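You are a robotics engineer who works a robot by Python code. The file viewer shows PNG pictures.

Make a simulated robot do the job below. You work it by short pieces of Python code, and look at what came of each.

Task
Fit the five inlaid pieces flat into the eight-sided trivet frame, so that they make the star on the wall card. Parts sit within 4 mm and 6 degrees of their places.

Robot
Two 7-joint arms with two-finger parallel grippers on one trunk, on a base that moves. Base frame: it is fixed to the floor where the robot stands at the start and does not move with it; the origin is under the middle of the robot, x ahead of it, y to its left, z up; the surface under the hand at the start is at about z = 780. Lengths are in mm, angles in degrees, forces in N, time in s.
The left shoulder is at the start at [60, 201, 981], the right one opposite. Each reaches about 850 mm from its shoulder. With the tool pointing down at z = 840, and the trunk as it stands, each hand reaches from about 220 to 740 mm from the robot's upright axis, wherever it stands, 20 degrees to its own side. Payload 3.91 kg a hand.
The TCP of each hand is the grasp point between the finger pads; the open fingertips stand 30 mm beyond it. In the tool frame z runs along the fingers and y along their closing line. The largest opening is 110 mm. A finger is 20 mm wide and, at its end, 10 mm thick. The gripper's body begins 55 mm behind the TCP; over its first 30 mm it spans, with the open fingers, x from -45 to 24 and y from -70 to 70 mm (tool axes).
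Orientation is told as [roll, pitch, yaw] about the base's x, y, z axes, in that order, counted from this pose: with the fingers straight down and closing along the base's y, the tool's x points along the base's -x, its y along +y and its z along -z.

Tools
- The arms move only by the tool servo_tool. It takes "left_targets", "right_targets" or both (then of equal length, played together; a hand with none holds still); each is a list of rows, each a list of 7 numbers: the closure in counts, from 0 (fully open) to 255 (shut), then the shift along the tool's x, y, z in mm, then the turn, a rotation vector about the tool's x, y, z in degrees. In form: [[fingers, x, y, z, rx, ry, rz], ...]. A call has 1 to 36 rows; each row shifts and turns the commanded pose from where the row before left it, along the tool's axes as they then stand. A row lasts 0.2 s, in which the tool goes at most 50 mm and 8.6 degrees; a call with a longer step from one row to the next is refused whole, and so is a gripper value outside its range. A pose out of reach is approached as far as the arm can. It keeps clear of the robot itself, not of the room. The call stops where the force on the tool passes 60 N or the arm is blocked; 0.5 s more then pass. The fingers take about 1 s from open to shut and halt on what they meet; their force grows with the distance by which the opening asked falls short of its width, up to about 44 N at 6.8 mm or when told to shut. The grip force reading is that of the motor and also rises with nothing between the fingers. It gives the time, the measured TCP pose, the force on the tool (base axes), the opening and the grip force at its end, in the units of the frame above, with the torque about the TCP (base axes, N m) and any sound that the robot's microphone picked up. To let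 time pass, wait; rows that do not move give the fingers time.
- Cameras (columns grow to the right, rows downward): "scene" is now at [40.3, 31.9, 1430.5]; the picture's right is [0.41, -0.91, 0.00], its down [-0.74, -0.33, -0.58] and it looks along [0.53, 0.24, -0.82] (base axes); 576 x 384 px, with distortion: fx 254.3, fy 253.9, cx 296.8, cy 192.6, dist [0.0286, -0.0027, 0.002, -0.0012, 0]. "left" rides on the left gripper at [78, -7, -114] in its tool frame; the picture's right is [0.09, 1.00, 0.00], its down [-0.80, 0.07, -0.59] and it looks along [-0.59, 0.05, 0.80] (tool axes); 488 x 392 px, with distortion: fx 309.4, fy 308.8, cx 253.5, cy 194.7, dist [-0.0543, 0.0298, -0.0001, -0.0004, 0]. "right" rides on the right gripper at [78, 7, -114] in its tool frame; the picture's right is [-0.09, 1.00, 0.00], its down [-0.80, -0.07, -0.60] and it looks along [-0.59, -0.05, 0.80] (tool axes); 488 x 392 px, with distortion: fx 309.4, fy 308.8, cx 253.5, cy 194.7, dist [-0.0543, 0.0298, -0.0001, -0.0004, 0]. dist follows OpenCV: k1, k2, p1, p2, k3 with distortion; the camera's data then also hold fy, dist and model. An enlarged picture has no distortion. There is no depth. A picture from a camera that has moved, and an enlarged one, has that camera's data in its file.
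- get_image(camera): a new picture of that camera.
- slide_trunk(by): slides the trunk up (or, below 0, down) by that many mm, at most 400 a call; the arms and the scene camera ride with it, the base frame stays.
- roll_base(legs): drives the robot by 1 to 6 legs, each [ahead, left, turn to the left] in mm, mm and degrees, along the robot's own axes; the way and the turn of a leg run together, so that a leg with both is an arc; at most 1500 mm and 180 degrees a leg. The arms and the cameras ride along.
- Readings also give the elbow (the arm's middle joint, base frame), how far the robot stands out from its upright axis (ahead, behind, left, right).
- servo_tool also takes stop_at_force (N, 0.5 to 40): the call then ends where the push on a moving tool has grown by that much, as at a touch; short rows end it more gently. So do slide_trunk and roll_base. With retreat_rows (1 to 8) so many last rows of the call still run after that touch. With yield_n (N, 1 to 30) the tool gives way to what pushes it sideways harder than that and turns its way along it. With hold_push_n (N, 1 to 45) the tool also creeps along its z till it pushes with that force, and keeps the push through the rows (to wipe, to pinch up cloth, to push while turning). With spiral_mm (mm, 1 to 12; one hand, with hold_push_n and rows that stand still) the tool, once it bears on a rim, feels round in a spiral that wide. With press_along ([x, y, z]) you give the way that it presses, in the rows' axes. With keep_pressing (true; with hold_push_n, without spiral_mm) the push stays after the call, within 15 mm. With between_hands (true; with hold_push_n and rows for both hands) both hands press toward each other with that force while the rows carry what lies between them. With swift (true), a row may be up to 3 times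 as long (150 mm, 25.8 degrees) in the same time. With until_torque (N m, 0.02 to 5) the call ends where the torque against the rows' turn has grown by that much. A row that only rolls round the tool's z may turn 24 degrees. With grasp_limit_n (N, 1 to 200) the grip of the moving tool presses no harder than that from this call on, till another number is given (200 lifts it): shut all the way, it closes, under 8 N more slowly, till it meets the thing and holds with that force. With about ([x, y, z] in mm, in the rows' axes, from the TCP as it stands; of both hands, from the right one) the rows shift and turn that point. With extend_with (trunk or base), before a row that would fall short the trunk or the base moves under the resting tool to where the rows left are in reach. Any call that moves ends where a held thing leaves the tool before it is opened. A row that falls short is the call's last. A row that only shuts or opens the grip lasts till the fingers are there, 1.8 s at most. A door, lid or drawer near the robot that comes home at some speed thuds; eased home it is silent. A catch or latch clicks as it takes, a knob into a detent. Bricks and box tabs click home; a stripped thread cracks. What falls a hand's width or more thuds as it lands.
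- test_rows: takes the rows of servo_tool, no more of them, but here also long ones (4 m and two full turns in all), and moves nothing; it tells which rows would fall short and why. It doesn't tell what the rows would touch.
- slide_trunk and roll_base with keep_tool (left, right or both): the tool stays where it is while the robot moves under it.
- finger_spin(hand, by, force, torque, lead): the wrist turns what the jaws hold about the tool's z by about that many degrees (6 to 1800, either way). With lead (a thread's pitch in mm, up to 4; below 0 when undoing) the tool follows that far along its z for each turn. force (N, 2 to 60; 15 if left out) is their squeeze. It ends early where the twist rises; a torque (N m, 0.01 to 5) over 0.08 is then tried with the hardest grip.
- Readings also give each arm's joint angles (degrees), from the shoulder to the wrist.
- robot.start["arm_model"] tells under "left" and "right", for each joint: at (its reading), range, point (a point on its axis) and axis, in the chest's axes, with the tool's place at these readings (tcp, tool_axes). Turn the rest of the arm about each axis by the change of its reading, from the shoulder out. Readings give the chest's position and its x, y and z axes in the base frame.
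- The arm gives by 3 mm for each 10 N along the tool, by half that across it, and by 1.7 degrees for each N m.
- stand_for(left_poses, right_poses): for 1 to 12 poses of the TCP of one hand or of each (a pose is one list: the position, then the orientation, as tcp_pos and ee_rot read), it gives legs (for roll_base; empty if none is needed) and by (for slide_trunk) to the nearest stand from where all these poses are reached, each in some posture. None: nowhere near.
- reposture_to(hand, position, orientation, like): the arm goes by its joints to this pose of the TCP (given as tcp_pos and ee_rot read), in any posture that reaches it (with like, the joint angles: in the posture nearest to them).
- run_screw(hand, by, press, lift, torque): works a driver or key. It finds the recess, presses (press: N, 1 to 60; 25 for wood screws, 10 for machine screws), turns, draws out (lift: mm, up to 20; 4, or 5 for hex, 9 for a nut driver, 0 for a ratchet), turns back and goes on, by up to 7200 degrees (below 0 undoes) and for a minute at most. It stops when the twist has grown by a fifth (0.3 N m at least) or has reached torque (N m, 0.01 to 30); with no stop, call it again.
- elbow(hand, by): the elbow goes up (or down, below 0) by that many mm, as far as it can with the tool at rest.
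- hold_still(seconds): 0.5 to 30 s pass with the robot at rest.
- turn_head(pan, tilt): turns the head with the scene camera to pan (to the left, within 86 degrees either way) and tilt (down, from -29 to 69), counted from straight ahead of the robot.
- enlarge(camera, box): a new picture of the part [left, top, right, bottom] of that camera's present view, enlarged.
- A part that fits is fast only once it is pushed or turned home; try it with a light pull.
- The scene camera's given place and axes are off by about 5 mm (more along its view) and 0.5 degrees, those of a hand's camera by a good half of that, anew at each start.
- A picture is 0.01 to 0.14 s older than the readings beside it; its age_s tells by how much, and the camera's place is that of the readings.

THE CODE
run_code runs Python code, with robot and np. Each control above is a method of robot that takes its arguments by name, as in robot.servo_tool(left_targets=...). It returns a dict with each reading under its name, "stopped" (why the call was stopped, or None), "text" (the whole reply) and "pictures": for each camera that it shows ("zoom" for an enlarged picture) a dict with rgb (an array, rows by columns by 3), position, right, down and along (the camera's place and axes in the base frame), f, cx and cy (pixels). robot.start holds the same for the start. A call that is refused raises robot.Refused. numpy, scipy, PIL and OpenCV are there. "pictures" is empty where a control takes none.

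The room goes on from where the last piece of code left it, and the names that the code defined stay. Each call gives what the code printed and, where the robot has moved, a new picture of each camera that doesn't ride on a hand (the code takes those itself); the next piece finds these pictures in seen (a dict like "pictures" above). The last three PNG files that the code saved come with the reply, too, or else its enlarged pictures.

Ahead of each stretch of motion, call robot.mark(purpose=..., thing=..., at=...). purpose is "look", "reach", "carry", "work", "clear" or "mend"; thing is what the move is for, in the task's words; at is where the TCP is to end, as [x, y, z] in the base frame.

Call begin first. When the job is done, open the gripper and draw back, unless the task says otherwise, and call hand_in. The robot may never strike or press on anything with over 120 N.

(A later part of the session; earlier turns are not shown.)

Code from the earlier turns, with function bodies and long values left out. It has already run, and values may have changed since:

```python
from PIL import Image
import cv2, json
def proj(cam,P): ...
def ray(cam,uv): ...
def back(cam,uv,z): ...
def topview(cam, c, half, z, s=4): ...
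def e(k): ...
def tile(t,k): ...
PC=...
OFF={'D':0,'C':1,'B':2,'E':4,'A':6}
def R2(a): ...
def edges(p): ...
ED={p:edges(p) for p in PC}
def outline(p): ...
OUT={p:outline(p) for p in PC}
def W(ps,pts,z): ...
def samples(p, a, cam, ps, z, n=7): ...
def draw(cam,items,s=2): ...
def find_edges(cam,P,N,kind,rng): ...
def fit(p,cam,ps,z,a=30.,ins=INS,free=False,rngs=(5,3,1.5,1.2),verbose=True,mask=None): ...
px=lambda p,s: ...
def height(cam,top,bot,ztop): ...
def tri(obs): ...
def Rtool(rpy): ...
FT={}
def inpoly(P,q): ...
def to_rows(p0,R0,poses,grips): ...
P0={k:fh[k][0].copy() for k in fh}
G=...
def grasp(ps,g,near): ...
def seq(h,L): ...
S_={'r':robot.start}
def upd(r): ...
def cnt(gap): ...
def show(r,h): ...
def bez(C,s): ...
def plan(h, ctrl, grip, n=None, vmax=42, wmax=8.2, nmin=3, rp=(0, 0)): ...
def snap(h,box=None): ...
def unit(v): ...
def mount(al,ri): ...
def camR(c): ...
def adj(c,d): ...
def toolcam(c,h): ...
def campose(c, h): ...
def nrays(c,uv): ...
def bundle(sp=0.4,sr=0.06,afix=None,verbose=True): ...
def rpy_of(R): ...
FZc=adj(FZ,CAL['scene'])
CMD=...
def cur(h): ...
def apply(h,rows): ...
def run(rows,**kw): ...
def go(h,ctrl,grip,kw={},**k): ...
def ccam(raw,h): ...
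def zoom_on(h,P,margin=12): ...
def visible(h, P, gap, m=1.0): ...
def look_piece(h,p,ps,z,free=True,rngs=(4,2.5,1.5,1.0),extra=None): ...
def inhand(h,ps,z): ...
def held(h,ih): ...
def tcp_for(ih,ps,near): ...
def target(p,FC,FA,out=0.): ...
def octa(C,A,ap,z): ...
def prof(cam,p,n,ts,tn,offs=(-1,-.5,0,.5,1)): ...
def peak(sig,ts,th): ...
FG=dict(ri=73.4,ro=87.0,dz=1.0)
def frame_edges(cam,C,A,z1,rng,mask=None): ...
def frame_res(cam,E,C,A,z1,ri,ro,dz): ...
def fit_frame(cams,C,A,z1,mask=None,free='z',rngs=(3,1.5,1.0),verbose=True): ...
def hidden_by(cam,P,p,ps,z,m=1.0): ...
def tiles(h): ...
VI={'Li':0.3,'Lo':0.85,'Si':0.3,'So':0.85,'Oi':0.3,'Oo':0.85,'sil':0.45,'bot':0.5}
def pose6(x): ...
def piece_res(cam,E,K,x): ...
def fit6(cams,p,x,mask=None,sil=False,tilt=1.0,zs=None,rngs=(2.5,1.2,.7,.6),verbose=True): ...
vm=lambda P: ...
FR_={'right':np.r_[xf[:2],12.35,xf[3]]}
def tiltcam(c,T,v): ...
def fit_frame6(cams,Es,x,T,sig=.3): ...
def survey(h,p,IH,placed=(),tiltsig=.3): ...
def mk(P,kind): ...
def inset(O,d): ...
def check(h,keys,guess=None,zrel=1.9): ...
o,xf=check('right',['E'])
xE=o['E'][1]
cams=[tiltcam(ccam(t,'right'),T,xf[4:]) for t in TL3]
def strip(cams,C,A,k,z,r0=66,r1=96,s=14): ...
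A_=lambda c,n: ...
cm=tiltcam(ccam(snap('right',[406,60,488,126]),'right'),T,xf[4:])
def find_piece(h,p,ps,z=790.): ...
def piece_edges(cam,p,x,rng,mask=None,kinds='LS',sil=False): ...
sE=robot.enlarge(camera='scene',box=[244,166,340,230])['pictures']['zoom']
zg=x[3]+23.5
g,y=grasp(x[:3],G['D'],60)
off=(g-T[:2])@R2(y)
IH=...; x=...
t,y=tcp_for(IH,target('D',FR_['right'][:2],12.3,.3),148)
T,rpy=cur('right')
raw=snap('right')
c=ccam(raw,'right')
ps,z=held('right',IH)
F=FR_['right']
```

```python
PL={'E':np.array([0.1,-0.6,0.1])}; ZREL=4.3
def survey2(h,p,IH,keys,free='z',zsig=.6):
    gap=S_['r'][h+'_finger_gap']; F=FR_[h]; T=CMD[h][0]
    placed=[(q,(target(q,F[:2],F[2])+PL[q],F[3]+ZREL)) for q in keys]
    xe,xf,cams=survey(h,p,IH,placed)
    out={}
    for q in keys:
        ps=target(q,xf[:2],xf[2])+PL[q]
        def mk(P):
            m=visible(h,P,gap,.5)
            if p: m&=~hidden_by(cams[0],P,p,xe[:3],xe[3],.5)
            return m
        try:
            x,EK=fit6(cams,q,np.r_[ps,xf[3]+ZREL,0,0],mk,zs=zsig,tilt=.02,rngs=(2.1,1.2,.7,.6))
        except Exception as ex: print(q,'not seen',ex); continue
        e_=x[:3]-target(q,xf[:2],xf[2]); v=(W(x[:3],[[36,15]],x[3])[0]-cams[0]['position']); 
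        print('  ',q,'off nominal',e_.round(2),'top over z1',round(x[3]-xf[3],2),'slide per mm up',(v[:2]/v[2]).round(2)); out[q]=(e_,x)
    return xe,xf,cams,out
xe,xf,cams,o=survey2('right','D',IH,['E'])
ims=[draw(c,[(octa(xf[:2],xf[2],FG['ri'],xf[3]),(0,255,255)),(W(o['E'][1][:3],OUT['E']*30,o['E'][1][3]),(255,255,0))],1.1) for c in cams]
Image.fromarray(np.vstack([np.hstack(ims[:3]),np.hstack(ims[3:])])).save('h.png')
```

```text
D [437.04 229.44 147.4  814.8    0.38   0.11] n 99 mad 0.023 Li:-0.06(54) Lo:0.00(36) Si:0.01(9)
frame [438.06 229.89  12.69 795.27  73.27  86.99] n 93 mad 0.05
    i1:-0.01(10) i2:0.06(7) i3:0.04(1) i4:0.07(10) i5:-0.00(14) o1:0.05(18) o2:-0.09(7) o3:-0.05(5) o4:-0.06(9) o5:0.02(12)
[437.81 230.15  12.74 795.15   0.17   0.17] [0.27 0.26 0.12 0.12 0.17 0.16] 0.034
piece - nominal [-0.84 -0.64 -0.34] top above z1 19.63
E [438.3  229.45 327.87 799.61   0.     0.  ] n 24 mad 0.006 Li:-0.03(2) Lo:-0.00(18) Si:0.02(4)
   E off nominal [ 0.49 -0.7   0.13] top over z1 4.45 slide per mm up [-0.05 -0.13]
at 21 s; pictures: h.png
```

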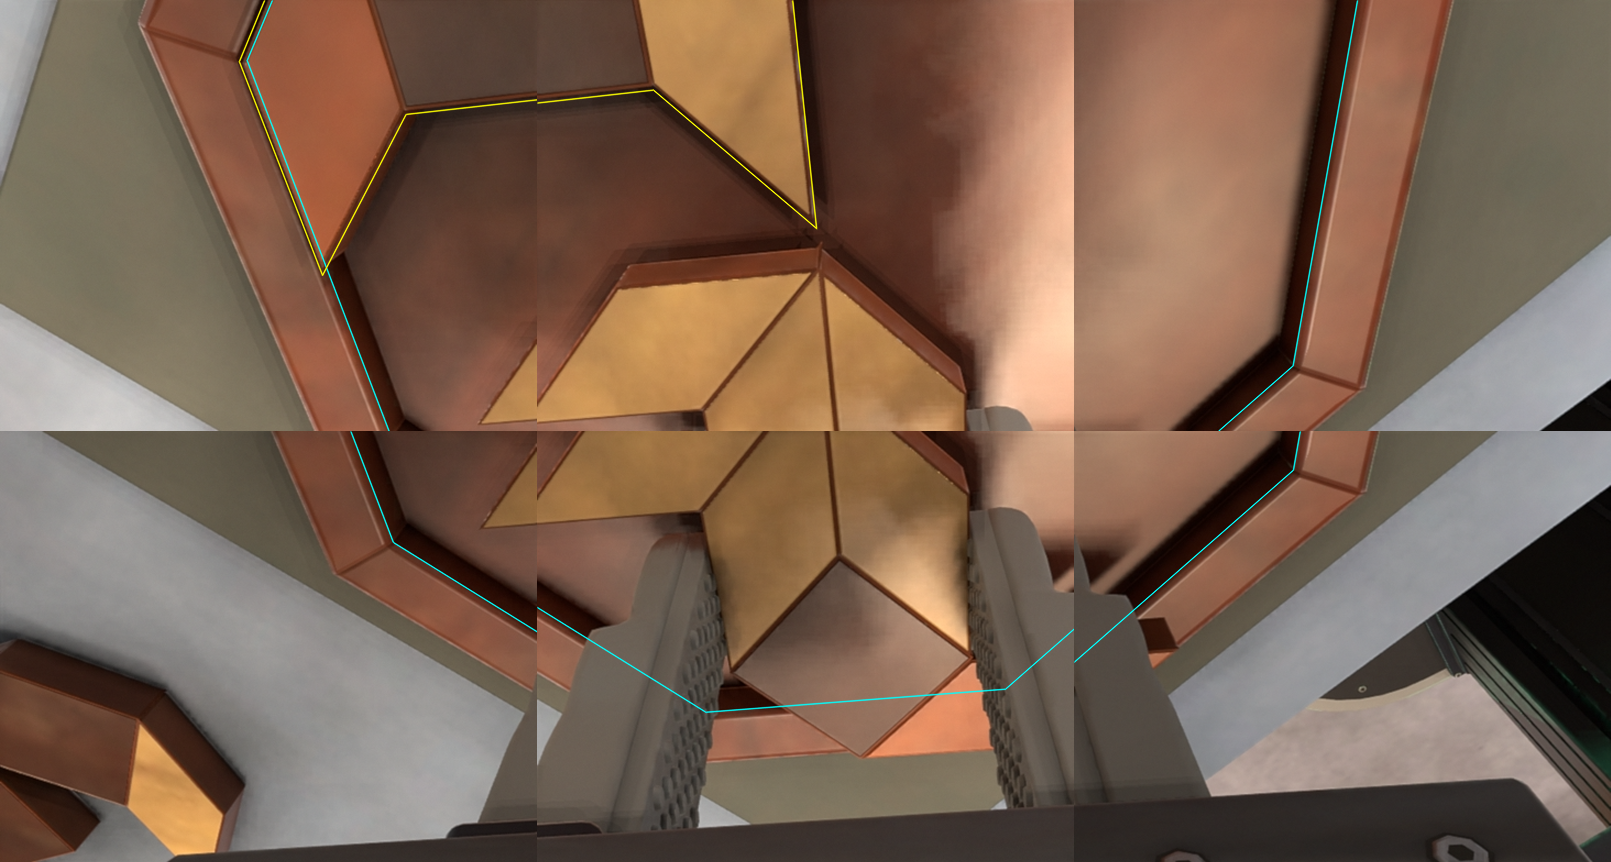

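```python
from scipy.optimize import linprog
def shape(p,d=.5):
    out=[]
    for j in range(len(PC[p])):
        Es_=ED[p][4*j:4*j+4]; L=[]
        for p0,p1,t,nb in Es_:
            dd=p1-p0; n=np.array([dd[1],-dd[0]]); L.append((n,n@p0*30-(d if nb is None else 0)))
        out.append(np.array([np.linalg.solve([L[i-1][0],L[i][0]],[L[i-1][1],L[i][1]]) for i in range(4)]))
    return out
SH={p:shape(p) for p in PC}; RI=73.1
def placed_tiles(p,e_,A): return [t@R2(A+135+45*OFF[p]+e_[2]).T+e_[:2] for t in SH[p]]
def sep(a,b):
    best=(-1e9,)
    for s,(P,Q) in enumerate(((a,b),(b,a))):
        for i in range(4):
            d=unit(P[(i+1)%4]-P[i]); n=np.array([d[1],-d[0]]); v=((Q-P[i])@n).min()
            if v>best[0]+1e-6: best=(v,s,i)
    return best
def gaps(E_,A,axes=None):
    Tt={p:placed_tiles(p,E_[p],A) for p in E_}; out=[]; ax=[]; ks=sorted(E_); names=[]
    if axes is None:
        axes=[]
        for i,p in enumerate(ks):
            for q in ks[i+1:]:
                for a in range(len(Tt[p])):
                    for b in range(len(Tt[q])):
                        s=sep(Tt[p][a],Tt[q][b])
                        if s[0]<4: axes.append((p,a,q,b,s[1],s[2]))
    for p,a,q,b,s,i in axes:
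        P,Q=(Tt[p][a],Tt[q][b]) if s==0 else (Tt[q][b],Tt[p][a]); d=unit(P[(i+1)%4]-P[i]); out+=list((Q-P[i])@np.array([d[1],-d[0]])); names+=[p+q]*4
    an=np.radians(A+45*np.arange(8)); N=np.c_[np.cos(an),np.sin(an)]
    for p in ks: v=(RI-np.vstack(Tt[p])@N.T).ravel(); out+=list(v); names+=[p+'F']*len(v)
    return np.array(out),axes,np.array(names)
def report(E_,A):
    g,_,nm=gaps(E_,A); print('  gaps',{str(k):round(float(g[nm==k].min()),2) for k in sorted(set(nm))})
def best_places(fixed,A,verbose=True):
    from scipy.optimize import minimize
    free=[p for p in sorted(PC) if p not in fixed]; v=np.zeros(3*len(free))
    mk=lambda v:{**fixed,**{p:v[3*i:3*i+3] for i,p in enumerate(free)}}
    for it in range(4):
        g0,axes,nm=gaps(mk(v),A); use=np.array([any(c in free for c in k) for k in nm])&(g0<5)
        J=np.array([(gaps(mk(v+1e-3*u),A,axes)[0]-g0)/1e-3 for u in np.eye(len(v))]).T[use]; g=g0[use]
        dv=minimize(lambda d:np.log(np.exp(-(g+J@d)/.08).sum())*.08,np.zeros(len(v))).x; v=v+dv
    E_=mk(v)
    if verbose: print({p:E_[p].round(2).tolist() for p in E_}); report(E_,A)
    return E_
PL={'E':np.array([0.42,-0.75,0.1])}; ZREL=4.2
report({p:np.zeros(3) for p in PC},12.5)
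BP=best_places(PL,12.5)
```

```text
gaps {'AB': 1.71, 'AC': 1.0, 'AD': 0.85, 'AE': 0.85, 'AF': 0.67, 'BC': 0.71, 'BD': 0.5, 'BE': 0.71, 'BF': 0.67, 'CD': 0.5, 'CE': 1.21, 'CF': 1.03, 'DE': 1.0, 'DF': 1.03, 'EF': 0.67}
{'E': [0.42, -0.75, 0.1], 'A': [-0.25, -0.14, -0.65], 'B': [0.08, -0.08, -0.74], 'C': [0.03, -0.28, -0.8], 'D': [-0.19, 0.01, -0.51]}
  gaps {'AB': 1.71, 'AC': 1.19, 'AD': 0.82, 'AE': 0.86, 'AF': 0.77, 'BC': 0.71, 'BD': 0.75, 'BE': 0.6, 'BF': 0.58, 'CD': 0.77, 'CE': 1.79, 'CF': 0.73, 'DE': 1.65, 'DF': 0.75, 'EF': 0.27}
at 21 s; pictures: none, as the robot has not moved
```

```python
def corr(h,p,xe,xf,want):
    # TCP xy and yaw (command frame) that bring the held piece to its wanted place
    T,rpy=cur(h); goal=target(p,xf[:2],xf[2])+want; dth=(goal[2]-xe[2]+180)%360-180
    return goal[:2]+R2(dth)@(T[:2]-xe[:2]),rpy[2]+dth
def lower(h,t,y,dzs,grip=255,frac=None,**kw):
    T,rpy=cur(h); frac=frac or [1]*len(dzs)
    rows=to_rows(T,CMD[h][1],[(np.r_[T[:2]+(t-T[:2])*f_,T[2]-d],Rtool([rpy[0],rpy[1],rpy[2]+(y-rpy[2])*f_])) for d,f_ in zip(dzs,frac)],[grip]*len(dzs))
    return run({h:rows},**kw)
FR_['right']=xf[:4].copy()
IH=(IH[0],23.3)
t,y=corr('right','D',xe,xf,BP['D']); print(t-cur('right')[0][:2],y)
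robot.mark(purpose='carry',thing='second inlaid piece into the trivet frame',at=[t[0],t[1],822.6])
r=lower('right',t,y,[2,5,8,11,13,14],stop_at_force=4)
xe,xf,cams,o=survey2('right','D',IH,['E'])
c=snap('right',[110,30,390,255]); Image.fromarray(cv2.resize(c['rgb'],None,fx=2.5,fy=2.5,interpolation=cv2.INTER_CUBIC)).save('h.png')
```

```text
[0.70551871 0.74299257] 147.05135886249886
t 23.0 stopped None right [405.8, 249.8, 825.5] [0.2, -0.1, 146.9] F [-1.2, -0.1, 1.0] T [0.02, 0.0, 0.03] gap 40.6 grip 16.8 chest [1.1, 1.2, 980.7]
  cmd [406.4 250.  824. ] [  0.     0.   147.05] 6 rows
D [437.7  230.08 147.22 800.83   0.26   0.13] n 99 mad 0.034 Li:-0.06(54) Lo:0.00(36) Si:0.00(9)
frame [437.14 230.14  12.58 795.56  73.27  86.99] n 90 mad 0.03
    i1:0.06(10) i2:0.02(6) i3:0.02(5) i4:0.00(7) i5:-0.02(15) o1:-0.05(17) o2:0.01(7) o4:-0.02(8) o5:0.03(15)
[437.1  230.26  12.62 795.53   0.09   0.04] [0.22 0.23 0.12 0.11 0.17 0.16] 0.031
piece - nominal [ 0.59 -0.15 -0.4 ] top above z1 5.28
E [437.57 229.63 327.8  800.01   0.     0.  ] n 25 mad 0.009 Li:-0.03(3) Lo:0.00(18) Si:0.03(4)
   E off nominal [ 0.47 -0.63  0.18] top over z1 4.48 slide per mm up [-0.05 -0.14]
at 23 s; pictures: scene, h.png
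```

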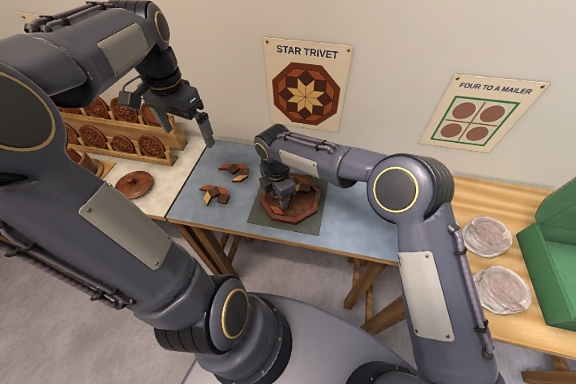

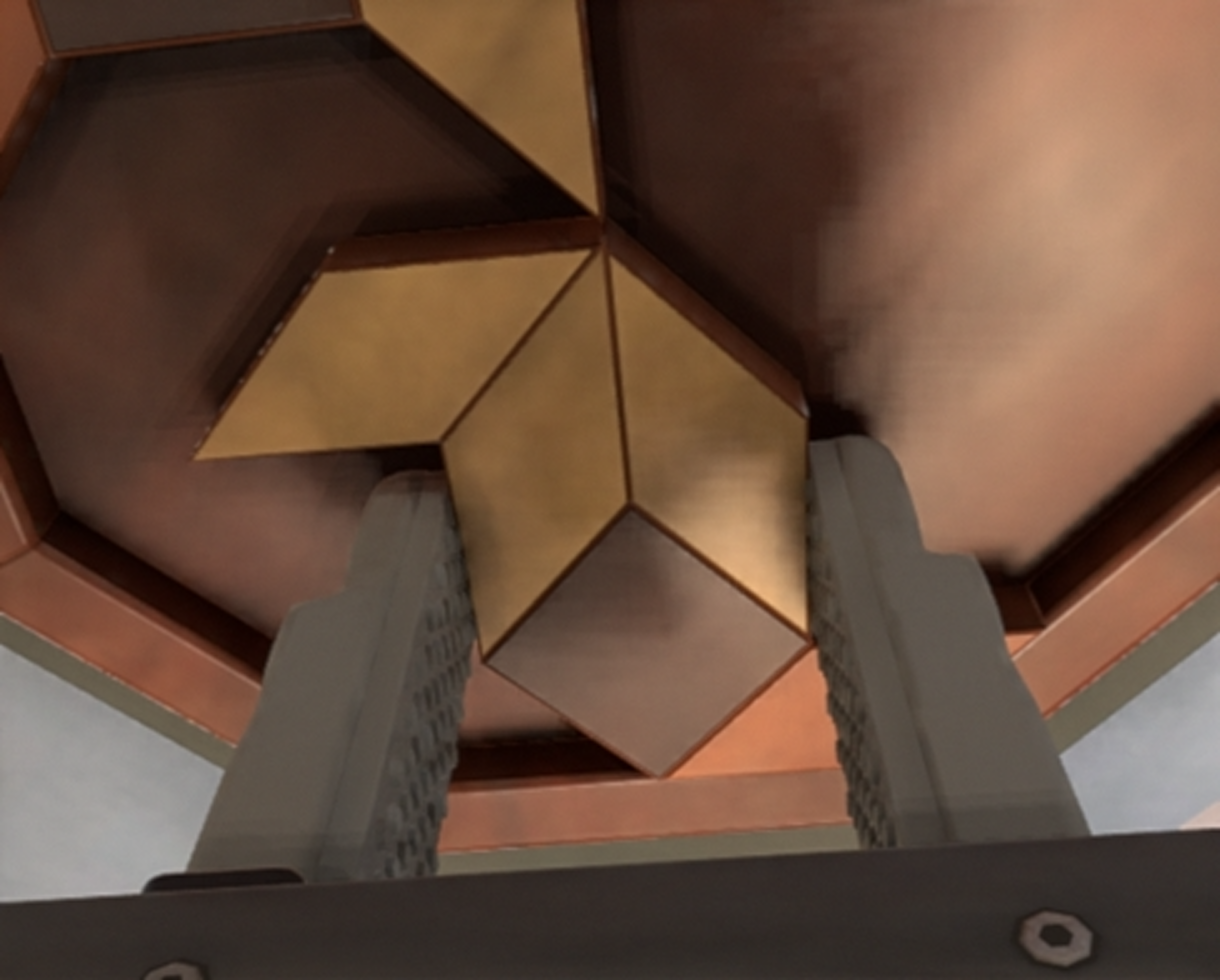

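```python
FR_['right']=xf[:4].copy(); PL['E']=np.array([0.44,-0.68,0.13]); ZREL=4.3
BP=best_places(PL,12.5)
t,y=corr('right','D',xe,xf,BP['D']); print(t-cur('right')[0][:2],y)
r=lower('right',t,y,[0.2,0.9],stop_at_force=4)
xe,xf,cams,o=survey2('right','D',IH,['E'])
```

```text
{'E': [0.44, -0.68, 0.13], 'A': [-0.23, -0.14, -0.63], 'B': [0.1, -0.05, -0.69], 'C': [0.04, -0.27, -0.77], 'D': [-0.18, 0.02, -0.49]}
  gaps {'AB': 1.7, 'AC': 1.18, 'AD': 0.82, 'AE': 0.87, 'AF': 0.76, 'BC': 0.72, 'BD': 0.76, 'BE': 0.63, 'BF': 0.6, 'CD': 0.78, 'CE': 1.76, 'CF': 0.76, 'DE': 1.67, 'DF': 0.76, 'EF': 0.29}
[-0.73383734  0.21658518] 146.95968367913895
t 23.6 stopped None right [406.4, 250.0, 824.9] [0.2, 0.0, 146.8] F [0.3, 0.1, -0.5] T [0.01, 0.01, 0.02] gap 40.6 grip 16.7 chest [1.1, 1.2, 980.7]
  cmd [405.6 250.2 823.1] [  0.     0.   146.96] 2 rows
D [436.93 230.24 147.13 799.93   0.25   0.12] n 99 mad 0.039 Li:-0.07(54) Lo:0.00(36) Si:0.01(9)
frame [437.01 230.31  12.53 795.03  73.27  86.99] n 90 mad 0.07
    i1:0.06(10) i2:0.03(6) i3:0.03(5) i4:-0.02(7) i5:-0.09(15) o1:-0.07(17) o2:0.00(7) o4:-0.00(8) o5:0.14(15)
[437.1  230.55  12.62 795.02   0.17  -0.05] [0.23 0.24 0.12 0.12 0.18 0.17] 0.048
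piece - nominal [-0.14 -0.23 -0.49] top above z1 4.86
E [437.47 229.87 327.72 799.56   0.     0.  ] n 25 mad 0.004 Li:-0.04(3) Lo:0.00(18) Si:0.03(4)
   E off nominal [ 0.37 -0.68  0.1 ] top over z1 4.53 slide per mm up [-0.06 -0.15]
at 24 s; pictures: scene, 184_zoom.png, 185_zoom.png, 187_zoom.png
```

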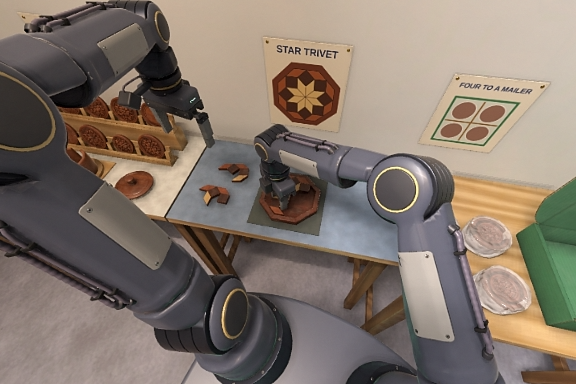

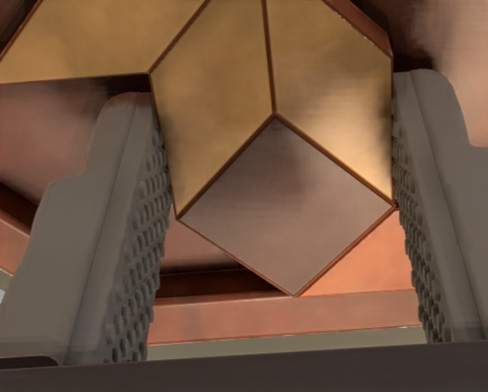

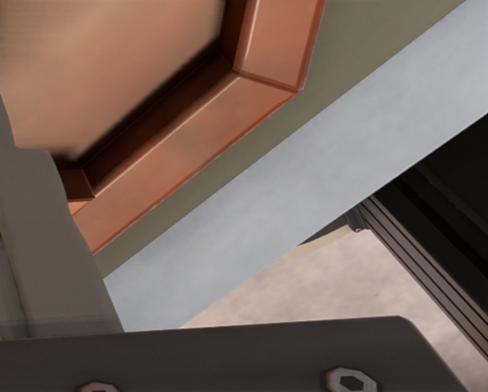

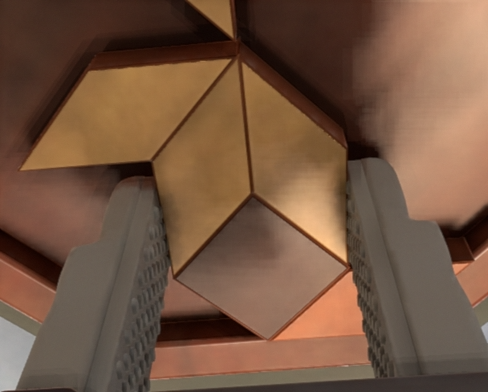

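```python
FR_['right']=xf[:4].copy(); T,rpy=cur('right')
robot.mark(purpose='clear',thing='second inlaid piece in the trivet frame',at=list(T))
r=run({'right':[[cnt(50),0,0,0,0,0,0]]})
PL['D']=np.array([-0.14,-0.2,-0.49])
_,xf,cams,o=survey2('right',None,None,['E','D'],zsig=2)
c=snap('right',[110,0,390,225]); Image.fromarray(cv2.resize(c['rgb'],None,fx=2.5,fy=2.5,interpolation=cv2.INTER_CUBIC)).save('h.png')
```

```text
t 24.4 stopped None right [406.1, 249.8, 823.9] [0.3, -0.1, 146.9] F [0.1, 0.0, -0.2] T [0.04, 0.01, -0.01] gap 50.4 grip 0.0 chest [1.1, 1.2, 980.7]
  cmd [405.6 250.2 823.1] [  0.     0.   146.96] 1 rows
frame [437.18 229.89  12.53 795.85  73.27  86.99] n 86 mad 0.04
    i1:0.04(10) i2:0.05(5) i3:0.05(5) i4:0.00(6) i5:0.01(15) o1:-0.05(17) o2:0.02(6) o4:-0.06(7) o5:0.02(15)
[437.04 229.92  12.52 795.79   0.02   0.11] [0.23 0.23 0.12 0.12 0.17 0.16] 0.034
E [437.53 229.27 327.63 800.41   0.    -0.  ] n 25 mad 0.005 Li:-0.03(3) Lo:-0.00(18) Si:0.01(4)
   E off nominal [ 0.49 -0.64  0.11] top over z1 4.62 slide per mm up [-0.06 -0.14]
D [436.99 230.08 147.11 800.34  -0.     0.  ] n 164 mad 0.036 Li:-0.07(74) Lo:0.01(81) Si:0.00(9)
   D off nominal [-0.04  0.17 -0.41] top over z1 4.55 slide per mm up [ 0.51 -0.25]
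at 24 s; pictures: scene, h.png
```

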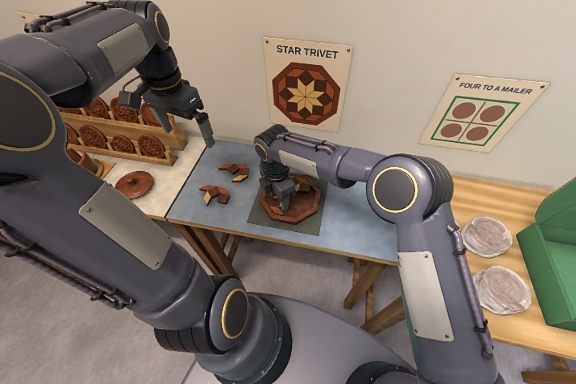

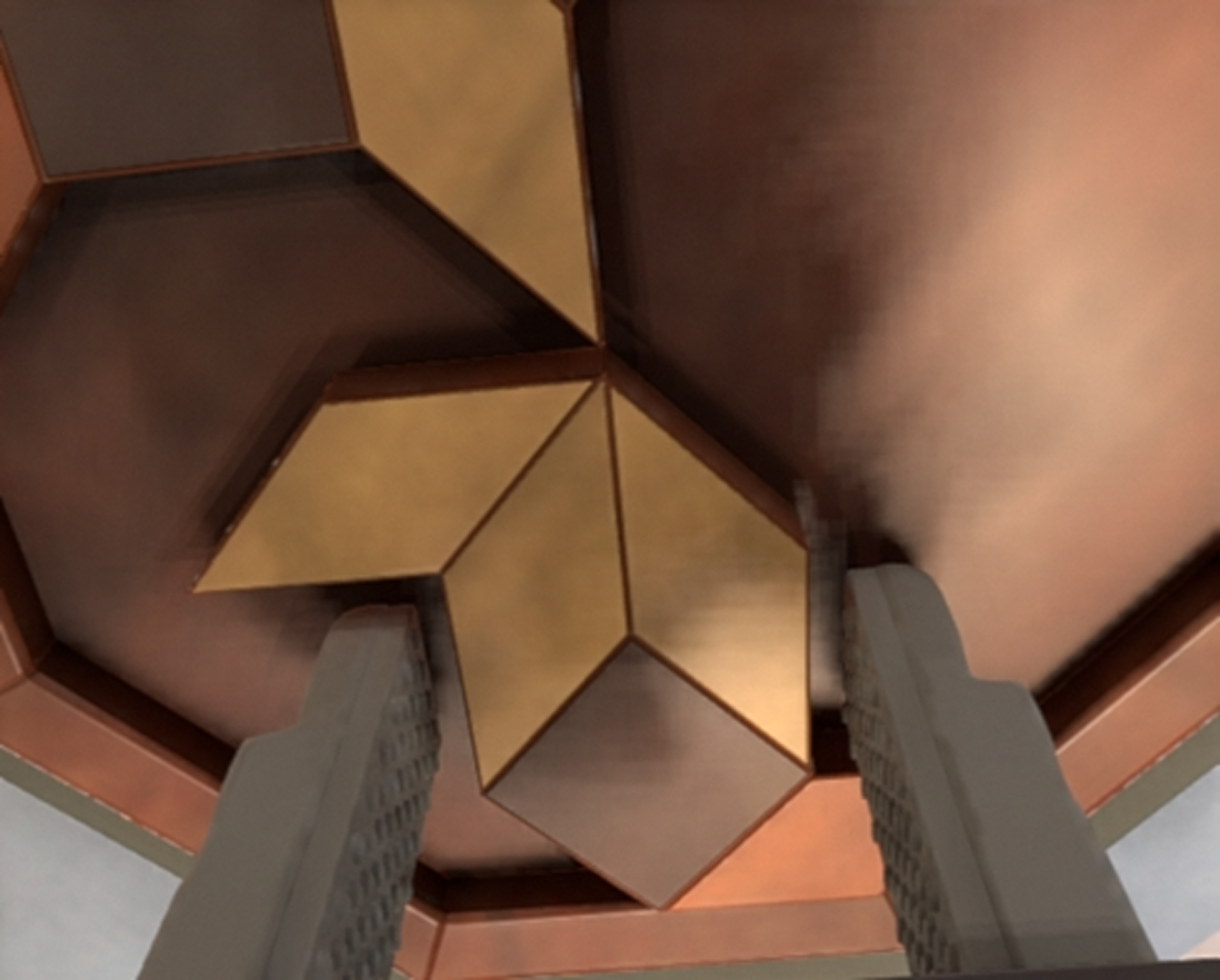

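```python
PL['D']=np.array([-0.08,0.15,-0.42]); PL['E']=np.array([0.45,-0.66,0.12]); ZREL=4.45
FR_['left']=np.array([437.7,229.9,12.5,796.])
T,rpy=cur('right'); g,y=grasp(P0['A'],G['A'],-66)
n=14
rr=plan('right',[[T[0],T[1],T[2]+55,rpy[2]],[T[0],T[1],T[2]+130,rpy[2]],[430,-10,970,115]],cnt(50),n=n)
rl=plan('left',[[g[0],g[1],950,y],[g[0],g[1],846,y]],cnt(86),n=n)
print(np.abs(np.array(rr)).max(0),np.abs(np.array(rl)).max(0))
robot.mark(purpose='reach',thing='inlaid piece at the far left',at=[g[0],g[1],815])
r=run({'left':rl,'right':rr})
raw=snap('left'); print(campose(raw,'left')[0],rpy_of(campose(raw,'left')[1]))
x,c,raw,f=find_piece('left','A',P0['A'])
fa2=snap('left',[135,110,217,176]); fb2=snap('left',[310,125,392,191])
Image.fromarray(draw(ccam(snap('left'),'left'),[(W(x[:3],OUT['A']*30,x[3]),(0,255,0))],2.5)).save('h.png')
Tl,Rl=CMD['left']; g2=r['left_finger_gap']/2+.4
Image.fromarray(np.hstack([draw(ccam(c_,'left'),[(np.array([[9.64,s*g2,-10],[9.64,s*g2,30],[-9.64,s*g2,30],[-9.64,s*g2,-10]])@Rl.T+Tl,(0,255,0))],1.5) for c_,s in ((fa2,-1),(fb2,1))])).save('ft.png')
```

```text
[139.09090909  28.78165545  22.10180582  26.8052489    0.           0.           4.13993362] [55.63636364 11.0268833   6.62775111 29.83362763  0.          0.          7.35631779]
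t 28.4 stopped None left [456.0, 425.9, 845.0] [0.1, -0.1, -66.1] F [-0.3, -0.1, 0.2] T [0.02, -0.01, -0.02] gap 85.9 grip 0.0 chest [1.7, -0.2, 981.2]
  cmd [457.8 428.1 846. ] [  0.     0.   -65.95] 14 rows
t 28.4 stopped None right [429.5, -10.6, 971.6] [-0.1, -0.2, 114.9] F [-0.7, 0.3, -0.6] T [0.03, 0.0, -0.02] gap 50.4 grip 0.0 chest [1.7, -0.2, 981.2]
  cmd [430. -10. 970.] [  0.   0. 115.] 14 rows
[455.92988148 425.37621694 844.49870715] [ -0.05845295  -0.0776318  -66.03920236]
A pose [419.45 428.37 -20.97] a 30.0 z(a=30) 790.0 n 70 mad 0.06 in 1.0 [np.float64(-0.02), np.float64(-0.02), np.float64(-0.06)]
A [419.68 428.14 -21.03 789.44  -0.04   0.18] n 135 mad 0.05 Li:-0.14(9) Lo:-0.00(27) Si:0.12(27) So:-0.04(18) sil:-0.03(54)
at 28 s; pictures: scene, h.png, ft.png
```

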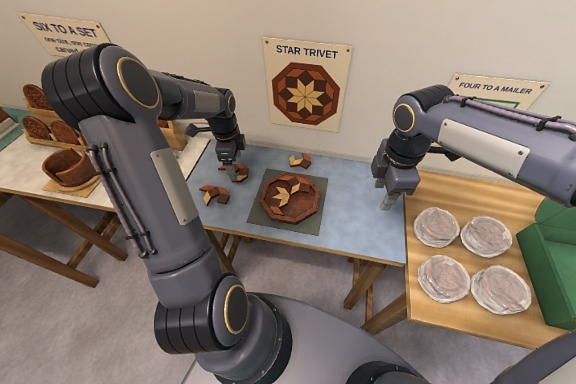

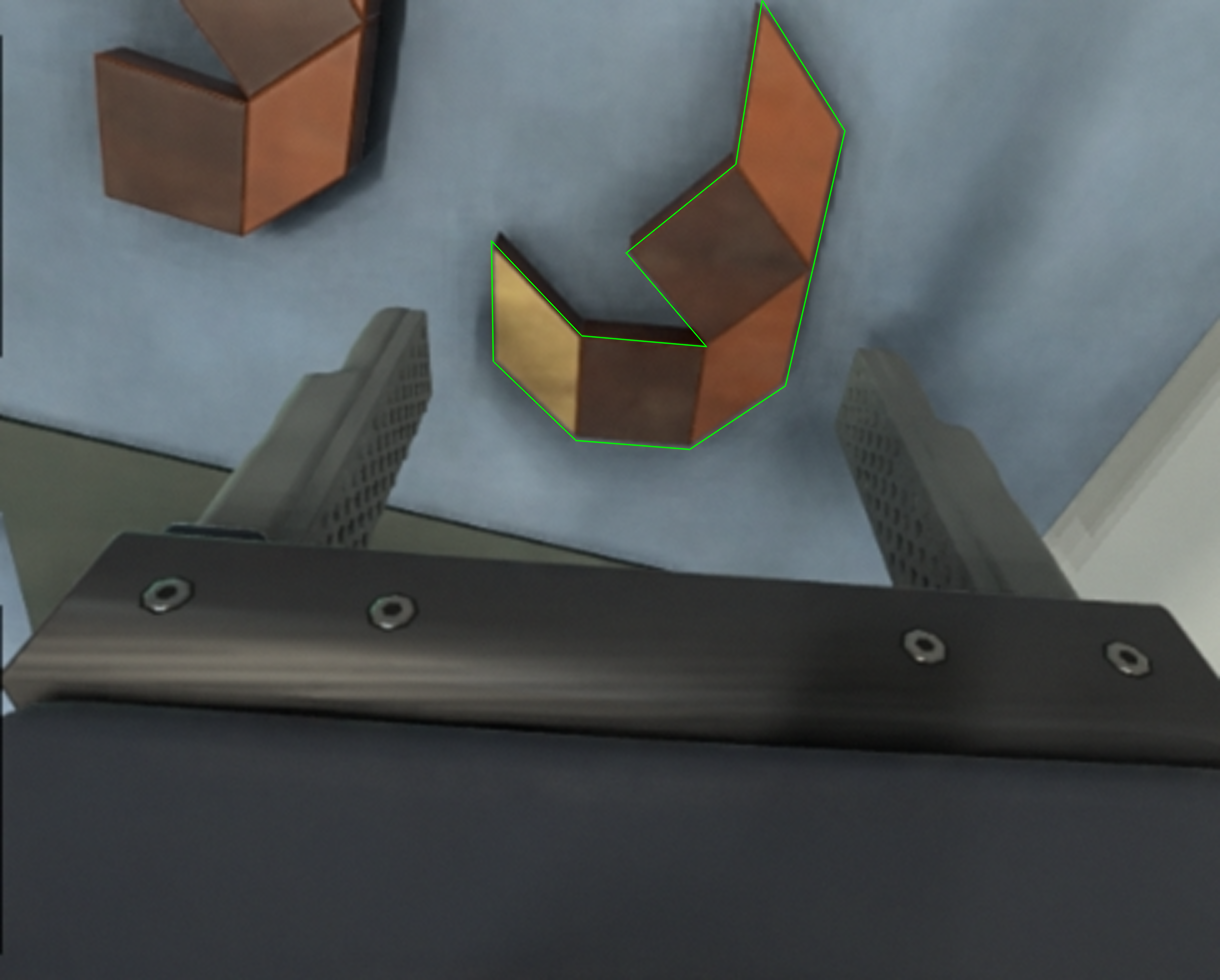

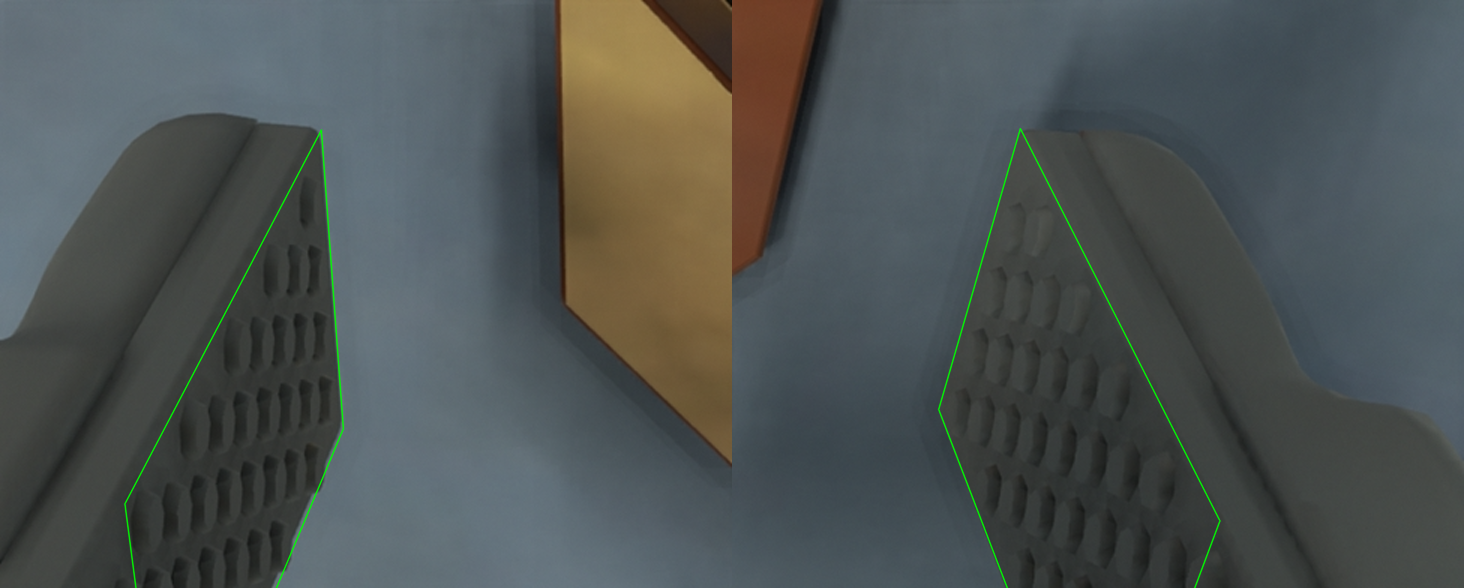

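```python
def pick(h,p,x,gk,near,thing,depth=4.2,w=71.4):
    g,y=grasp(x[:3],G[gk],near); zg=x[3]+30-depth
    robot.mark(purpose='reach',thing=thing,at=[g[0],g[1],zg])
    go(h,[[g[0],g[1],zg+18,y],[g[0],g[1],zg,y]],cnt(w+11),n=4)
    x,c,raw,f=find_piece(h,p,x[:3],x[3])
    g,y=grasp(x[:3],G[gk],near); T,rpy=cur(h); off=(g-T[:2])@R2(y); d=30-(T[2]-x[3]); print('off',off.round(2),round(y-rpy[2],2),'depth',round(d,2))
    if abs(off[0])<3 and abs(off[1])<3 and 2.5<d<6:
        dz=float(np.clip(depth-d,-1.5,1.5)) if abs(depth-d)>.5 else 0
        rows=[[cnt(w+11),0,0,dz,0,0,0]] if dz else []
        run({h:rows+[[255,0,0,0,0,0,0]]},grasp_limit_n=18)
        x,c,raw,f=find_piece(h,p,x[:3],x[3]); IH=inhand(h,x[:3],x[3]); print('in hand',IH)
    else: IH=None; print('NOT CLOSED')
    Image.fromarray(draw(c,[(W(x[:3],OUT[p]*30,x[3]),(0,255,0))],2)).save('h.png')
    return x,IH
x,IH=pick('left','A',x,'A',-66,'inlaid piece at the far left')
```

```text
t 29.7 stopped None left [458.4, 428.0, 816.5] [-0.2, -0.1, -66.1] F [-0.2, 0.1, 0.1] T [0.02, 0.02, 0.0] gap 82.1 grip 0.0 chest [1.7, -0.2, 981.2]
  cmd [458.9 429.1 815.2] [  0.     0.   -66.03] 4 rows
A pose [418.58 427.15 -21.16] a 30.0 z(a=30) 789.4 n 70 mad 0.04 in 1.0 [np.float64(0.0), np.float64(-0.03), np.float64(0.01)]
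A [418.68 426.97 -21.09 789.23   0.12   0.1 ] n 135 mad 0.048 Li:-0.11(9) Lo:0.01(27) Si:0.11(27) So:-0.03(18) sil:-0.03(54)
off [ 0.7 -1.4] -0.05 depth 3.99
t 30.8 stopped None left [458.4, 427.9, 816.5] [0.0, -0.1, -66.1] F [0.2, 0.5, 0.6] T [-0.02, 0.01, -0.01] gap 70.7 grip 15.5 chest [1.7, -0.3, 981.2]
  cmd [458.9 429.1 815.2] [  0.     0.   -66.03] 1 rows
A pose [419.95 427.59 -21.41] a 30.0 z(a=30) 789.2 n 56 mad 0.07 in 1.0 [np.float64(0.06), np.float64(-0.04), np.float64(-0.07)]
A [419.88 427.51 -21.09 789.46   0.28   0.05] n 117 mad 0.054 Li:-0.13(9) Lo:-0.02(18) Si:0.08(27) So:-0.02(18) sil:-0.01(45)
in hand (array([-14.33635587, -36.28482339,  44.94309134]), np.float64(25.77879749100657))
at 31 s; pictures: scene, h.png
```

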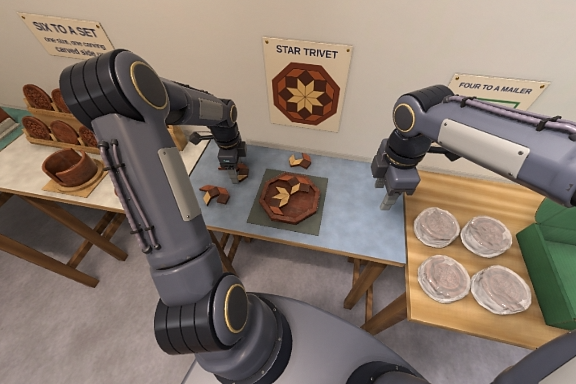

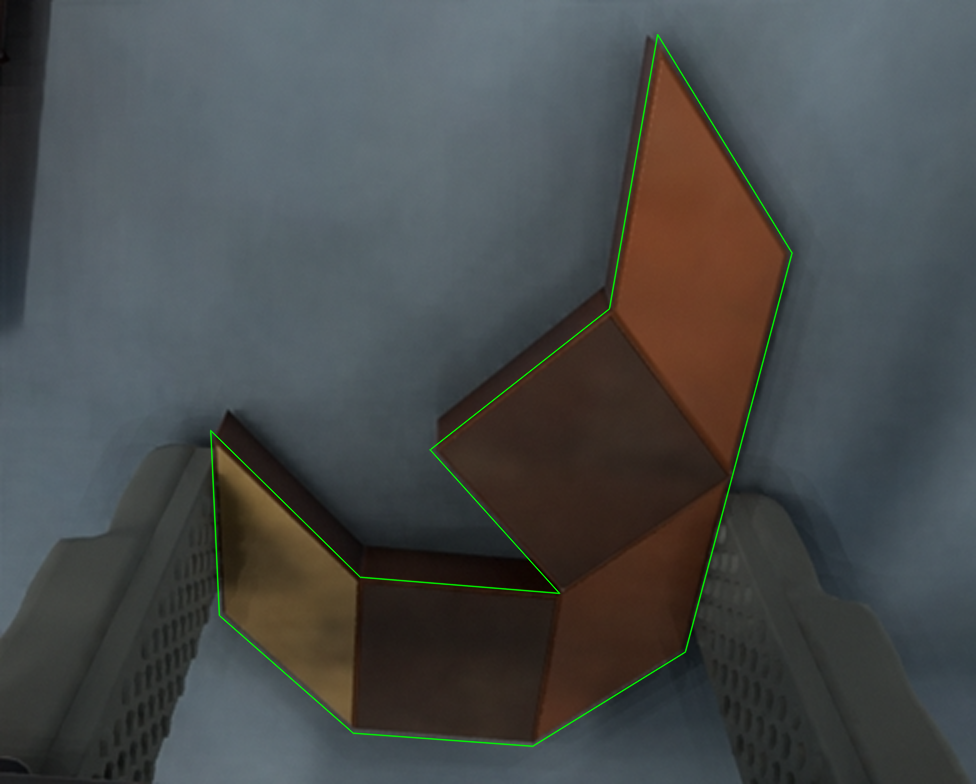

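```python
BP=best_places(PL,12.5); F=FR_['left']
t,y=tcp_for(IH,target('A',F[:2],F[2])+BP['A'],12); print(t,y)
T,rpy=cur('left')
robot.mark(purpose='carry',thing='third inlaid piece into the trivet frame',at=[t[0],t[1],833])
r=go('left',[[T[0],T[1],885,rpy[2]],[t[0],t[1],895,y],[t[0],t[1],842,y]],255,vmax=36)
raw=snap('left'); print(campose(raw,'left')[0],rpy_of(campose(raw,'left')[1]))
def overlay(h,p,xe,xf,o,s=2.5,box=None):
    c=tiltcam(ccam(snap(h,box),h),CMD[h][0],xf[4:])
    it=[(octa(xf[:2],xf[2],FG['ri'],xf[3]),(0,255,255))]+[(W(v[1][:3],OUT[q]*30,v[1][3]),(255,255,0)) for q,v in o.items()]
    if p: it.append((W(xe[:3],OUT[p]*30,xe[3]),(0,255,0)))
    Image.fromarray(draw(c,it,s)).save('h.png')
xe,xf,cams,o=survey2('left','A',IH,['E','D'])
overlay('left','A',xe,xf,o)
```

```text
{'E': [0.45, -0.66, 0.12], 'D': [-0.08, 0.15, -0.42], 'A': [-0.16, -0.08, -0.61], 'B': [-0.06, -0.09, -0.62], 'C': [0.05, -0.24, -0.81]}
  gaps {'AB': 1.75, 'AC': 1.21, 'AD': 0.78, 'AE': 0.84, 'AF': 0.72, 'BC': 0.72, 'BD': 0.7, 'BE': 0.63, 'BF': 0.6, 'CD': 0.76, 'CE': 1.77, 'CF': 0.75, 'DE': 1.56, 'DF': 0.81, 'EF': 0.29}
[444.04903029 268.2913994 ] 11.950476279850932
t 34.1 stopped None left [442.7, 267.2, 842.4] [0.0, 0.4, 11.9] F [0.4, -0.4, -0.7] T [0.02, 0.01, -0.01] gap 70.7 grip 15.3 chest [1.8, -0.6, 981.2]
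  cmd [444.  268.3 842. ] [ 0.    0.   11.95] 15 rows
[443.07900929 266.55516863 842.48205112] [ 0.13595464  0.39489373 11.83763467]
A [437.52 229.82  56.82 816.29  -0.27  -0.4 ] n 72 mad 0.039 Li:-0.03(9) Lo:0.04(18) Si:-0.01(27) So:0.02(18)
frame [439.53 230.35  12.36 794.33  73.27  86.99] n 67 mad 0.06
    i5:0.02(4) i6:0.05(19) i7:0.42(5) o1:0.05(2) o2:-0.04(13) o3:0.09(5) o5:0.14(1) o6:-0.08(18)
[439.17 230.13  12.4  794.45  -0.16   0.28] [0.28 0.34 0.14 0.26 0.23 0.21] 0.054
piece - nominal [-1.77 -0.38 -0.59] top above z1 21.84
E not seen need at least one array to concatenate
D [438.99 230.18 146.93 799.03  -0.    -0.  ] n 131 mad 0.045 Li:-0.07(72) Lo:0.01(50) Si:0.01(9)
   D off nominal [-0.18  0.05 -0.47] top over z1 4.57 slide per mm up [-0.18  0.05]
at 34 s; pictures: scene, h.png
```

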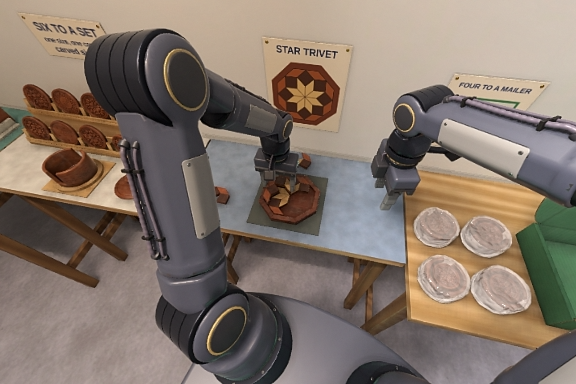

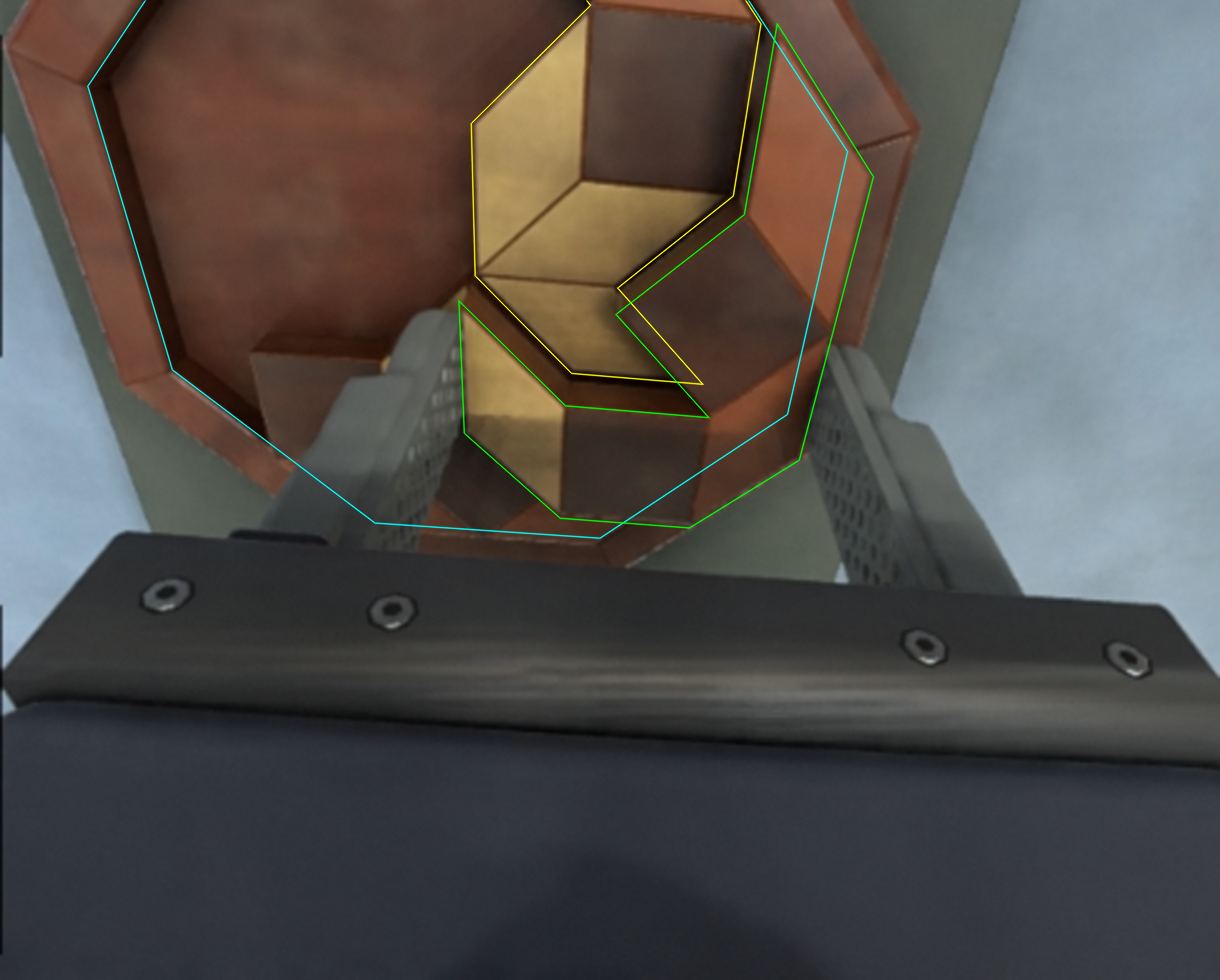

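```python
def refbias(o,keys):
    d=[o[q][0]-PL[q] for q in keys if q in o]; return np.mean(d,0)*0.7
FR_['left']=xf[:4].copy()
want=BP['A']+refbias(o,['D'])
t,y=corr('left','A',xe,xf,want); print(t-cur('left')[0][:2],y)
r=lower('left',t,y,[1.2,3,4.2],frac=[.6,1,1])
xe,xf,cams,o=survey2('left','A',IH,['D'])
print('want',BP['A']+refbias(o,['D']))
overlay('left','A',xe,xf,o,box=[120,0,400,225])
```

```text
[1.57624853 0.22368986] 11.893466296624528
t 35.1 stopped None left [445.0, 267.7, 837.8] [0.0, 0.4, 11.8] F [0.8, -0.6, -1.0] T [0.01, 0.03, 0.01] gap 70.7 grip 15.2 chest [1.7, -0.6, 981.2]
  cmd [445.6 268.5 837.8] [ 0.    0.   11.89] 3 rows
A [439.04 230.06  56.75 812.12  -0.28  -0.41] n 72 mad 0.04 Li:-0.03(9) Lo:0.04(18) Si:0.00(27) So:0.01(18)
frame [440.   230.29  12.45 795.35  73.27  86.99] n 71 mad 0.06
    i5:0.06(4) i6:0.04(18) i7:0.48(6) o1:0.02(9) o2:-0.06(13) o3:0.11(5) o6:-0.06(16)
[439.67 230.17  12.49 795.38  -0.08   0.25] [0.25 0.25 0.13 0.16 0.16 0.19] 0.047
piece - nominal [-0.74 -0.14 -0.74] top above z1 16.74
D [439.45 230.16 146.96 800.01  -0.    -0.  ] n 128 mad 0.05 Li:-0.08(72) Lo:0.01(49) Si:0.01(7)
   D off nominal [-0.22 -0.   -0.52] top over z1 4.63 slide per mm up [-0.18  0.05]
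want [-0.25855555 -0.18335543 -0.67944084]
at 35 s; pictures: scene, h.png
```

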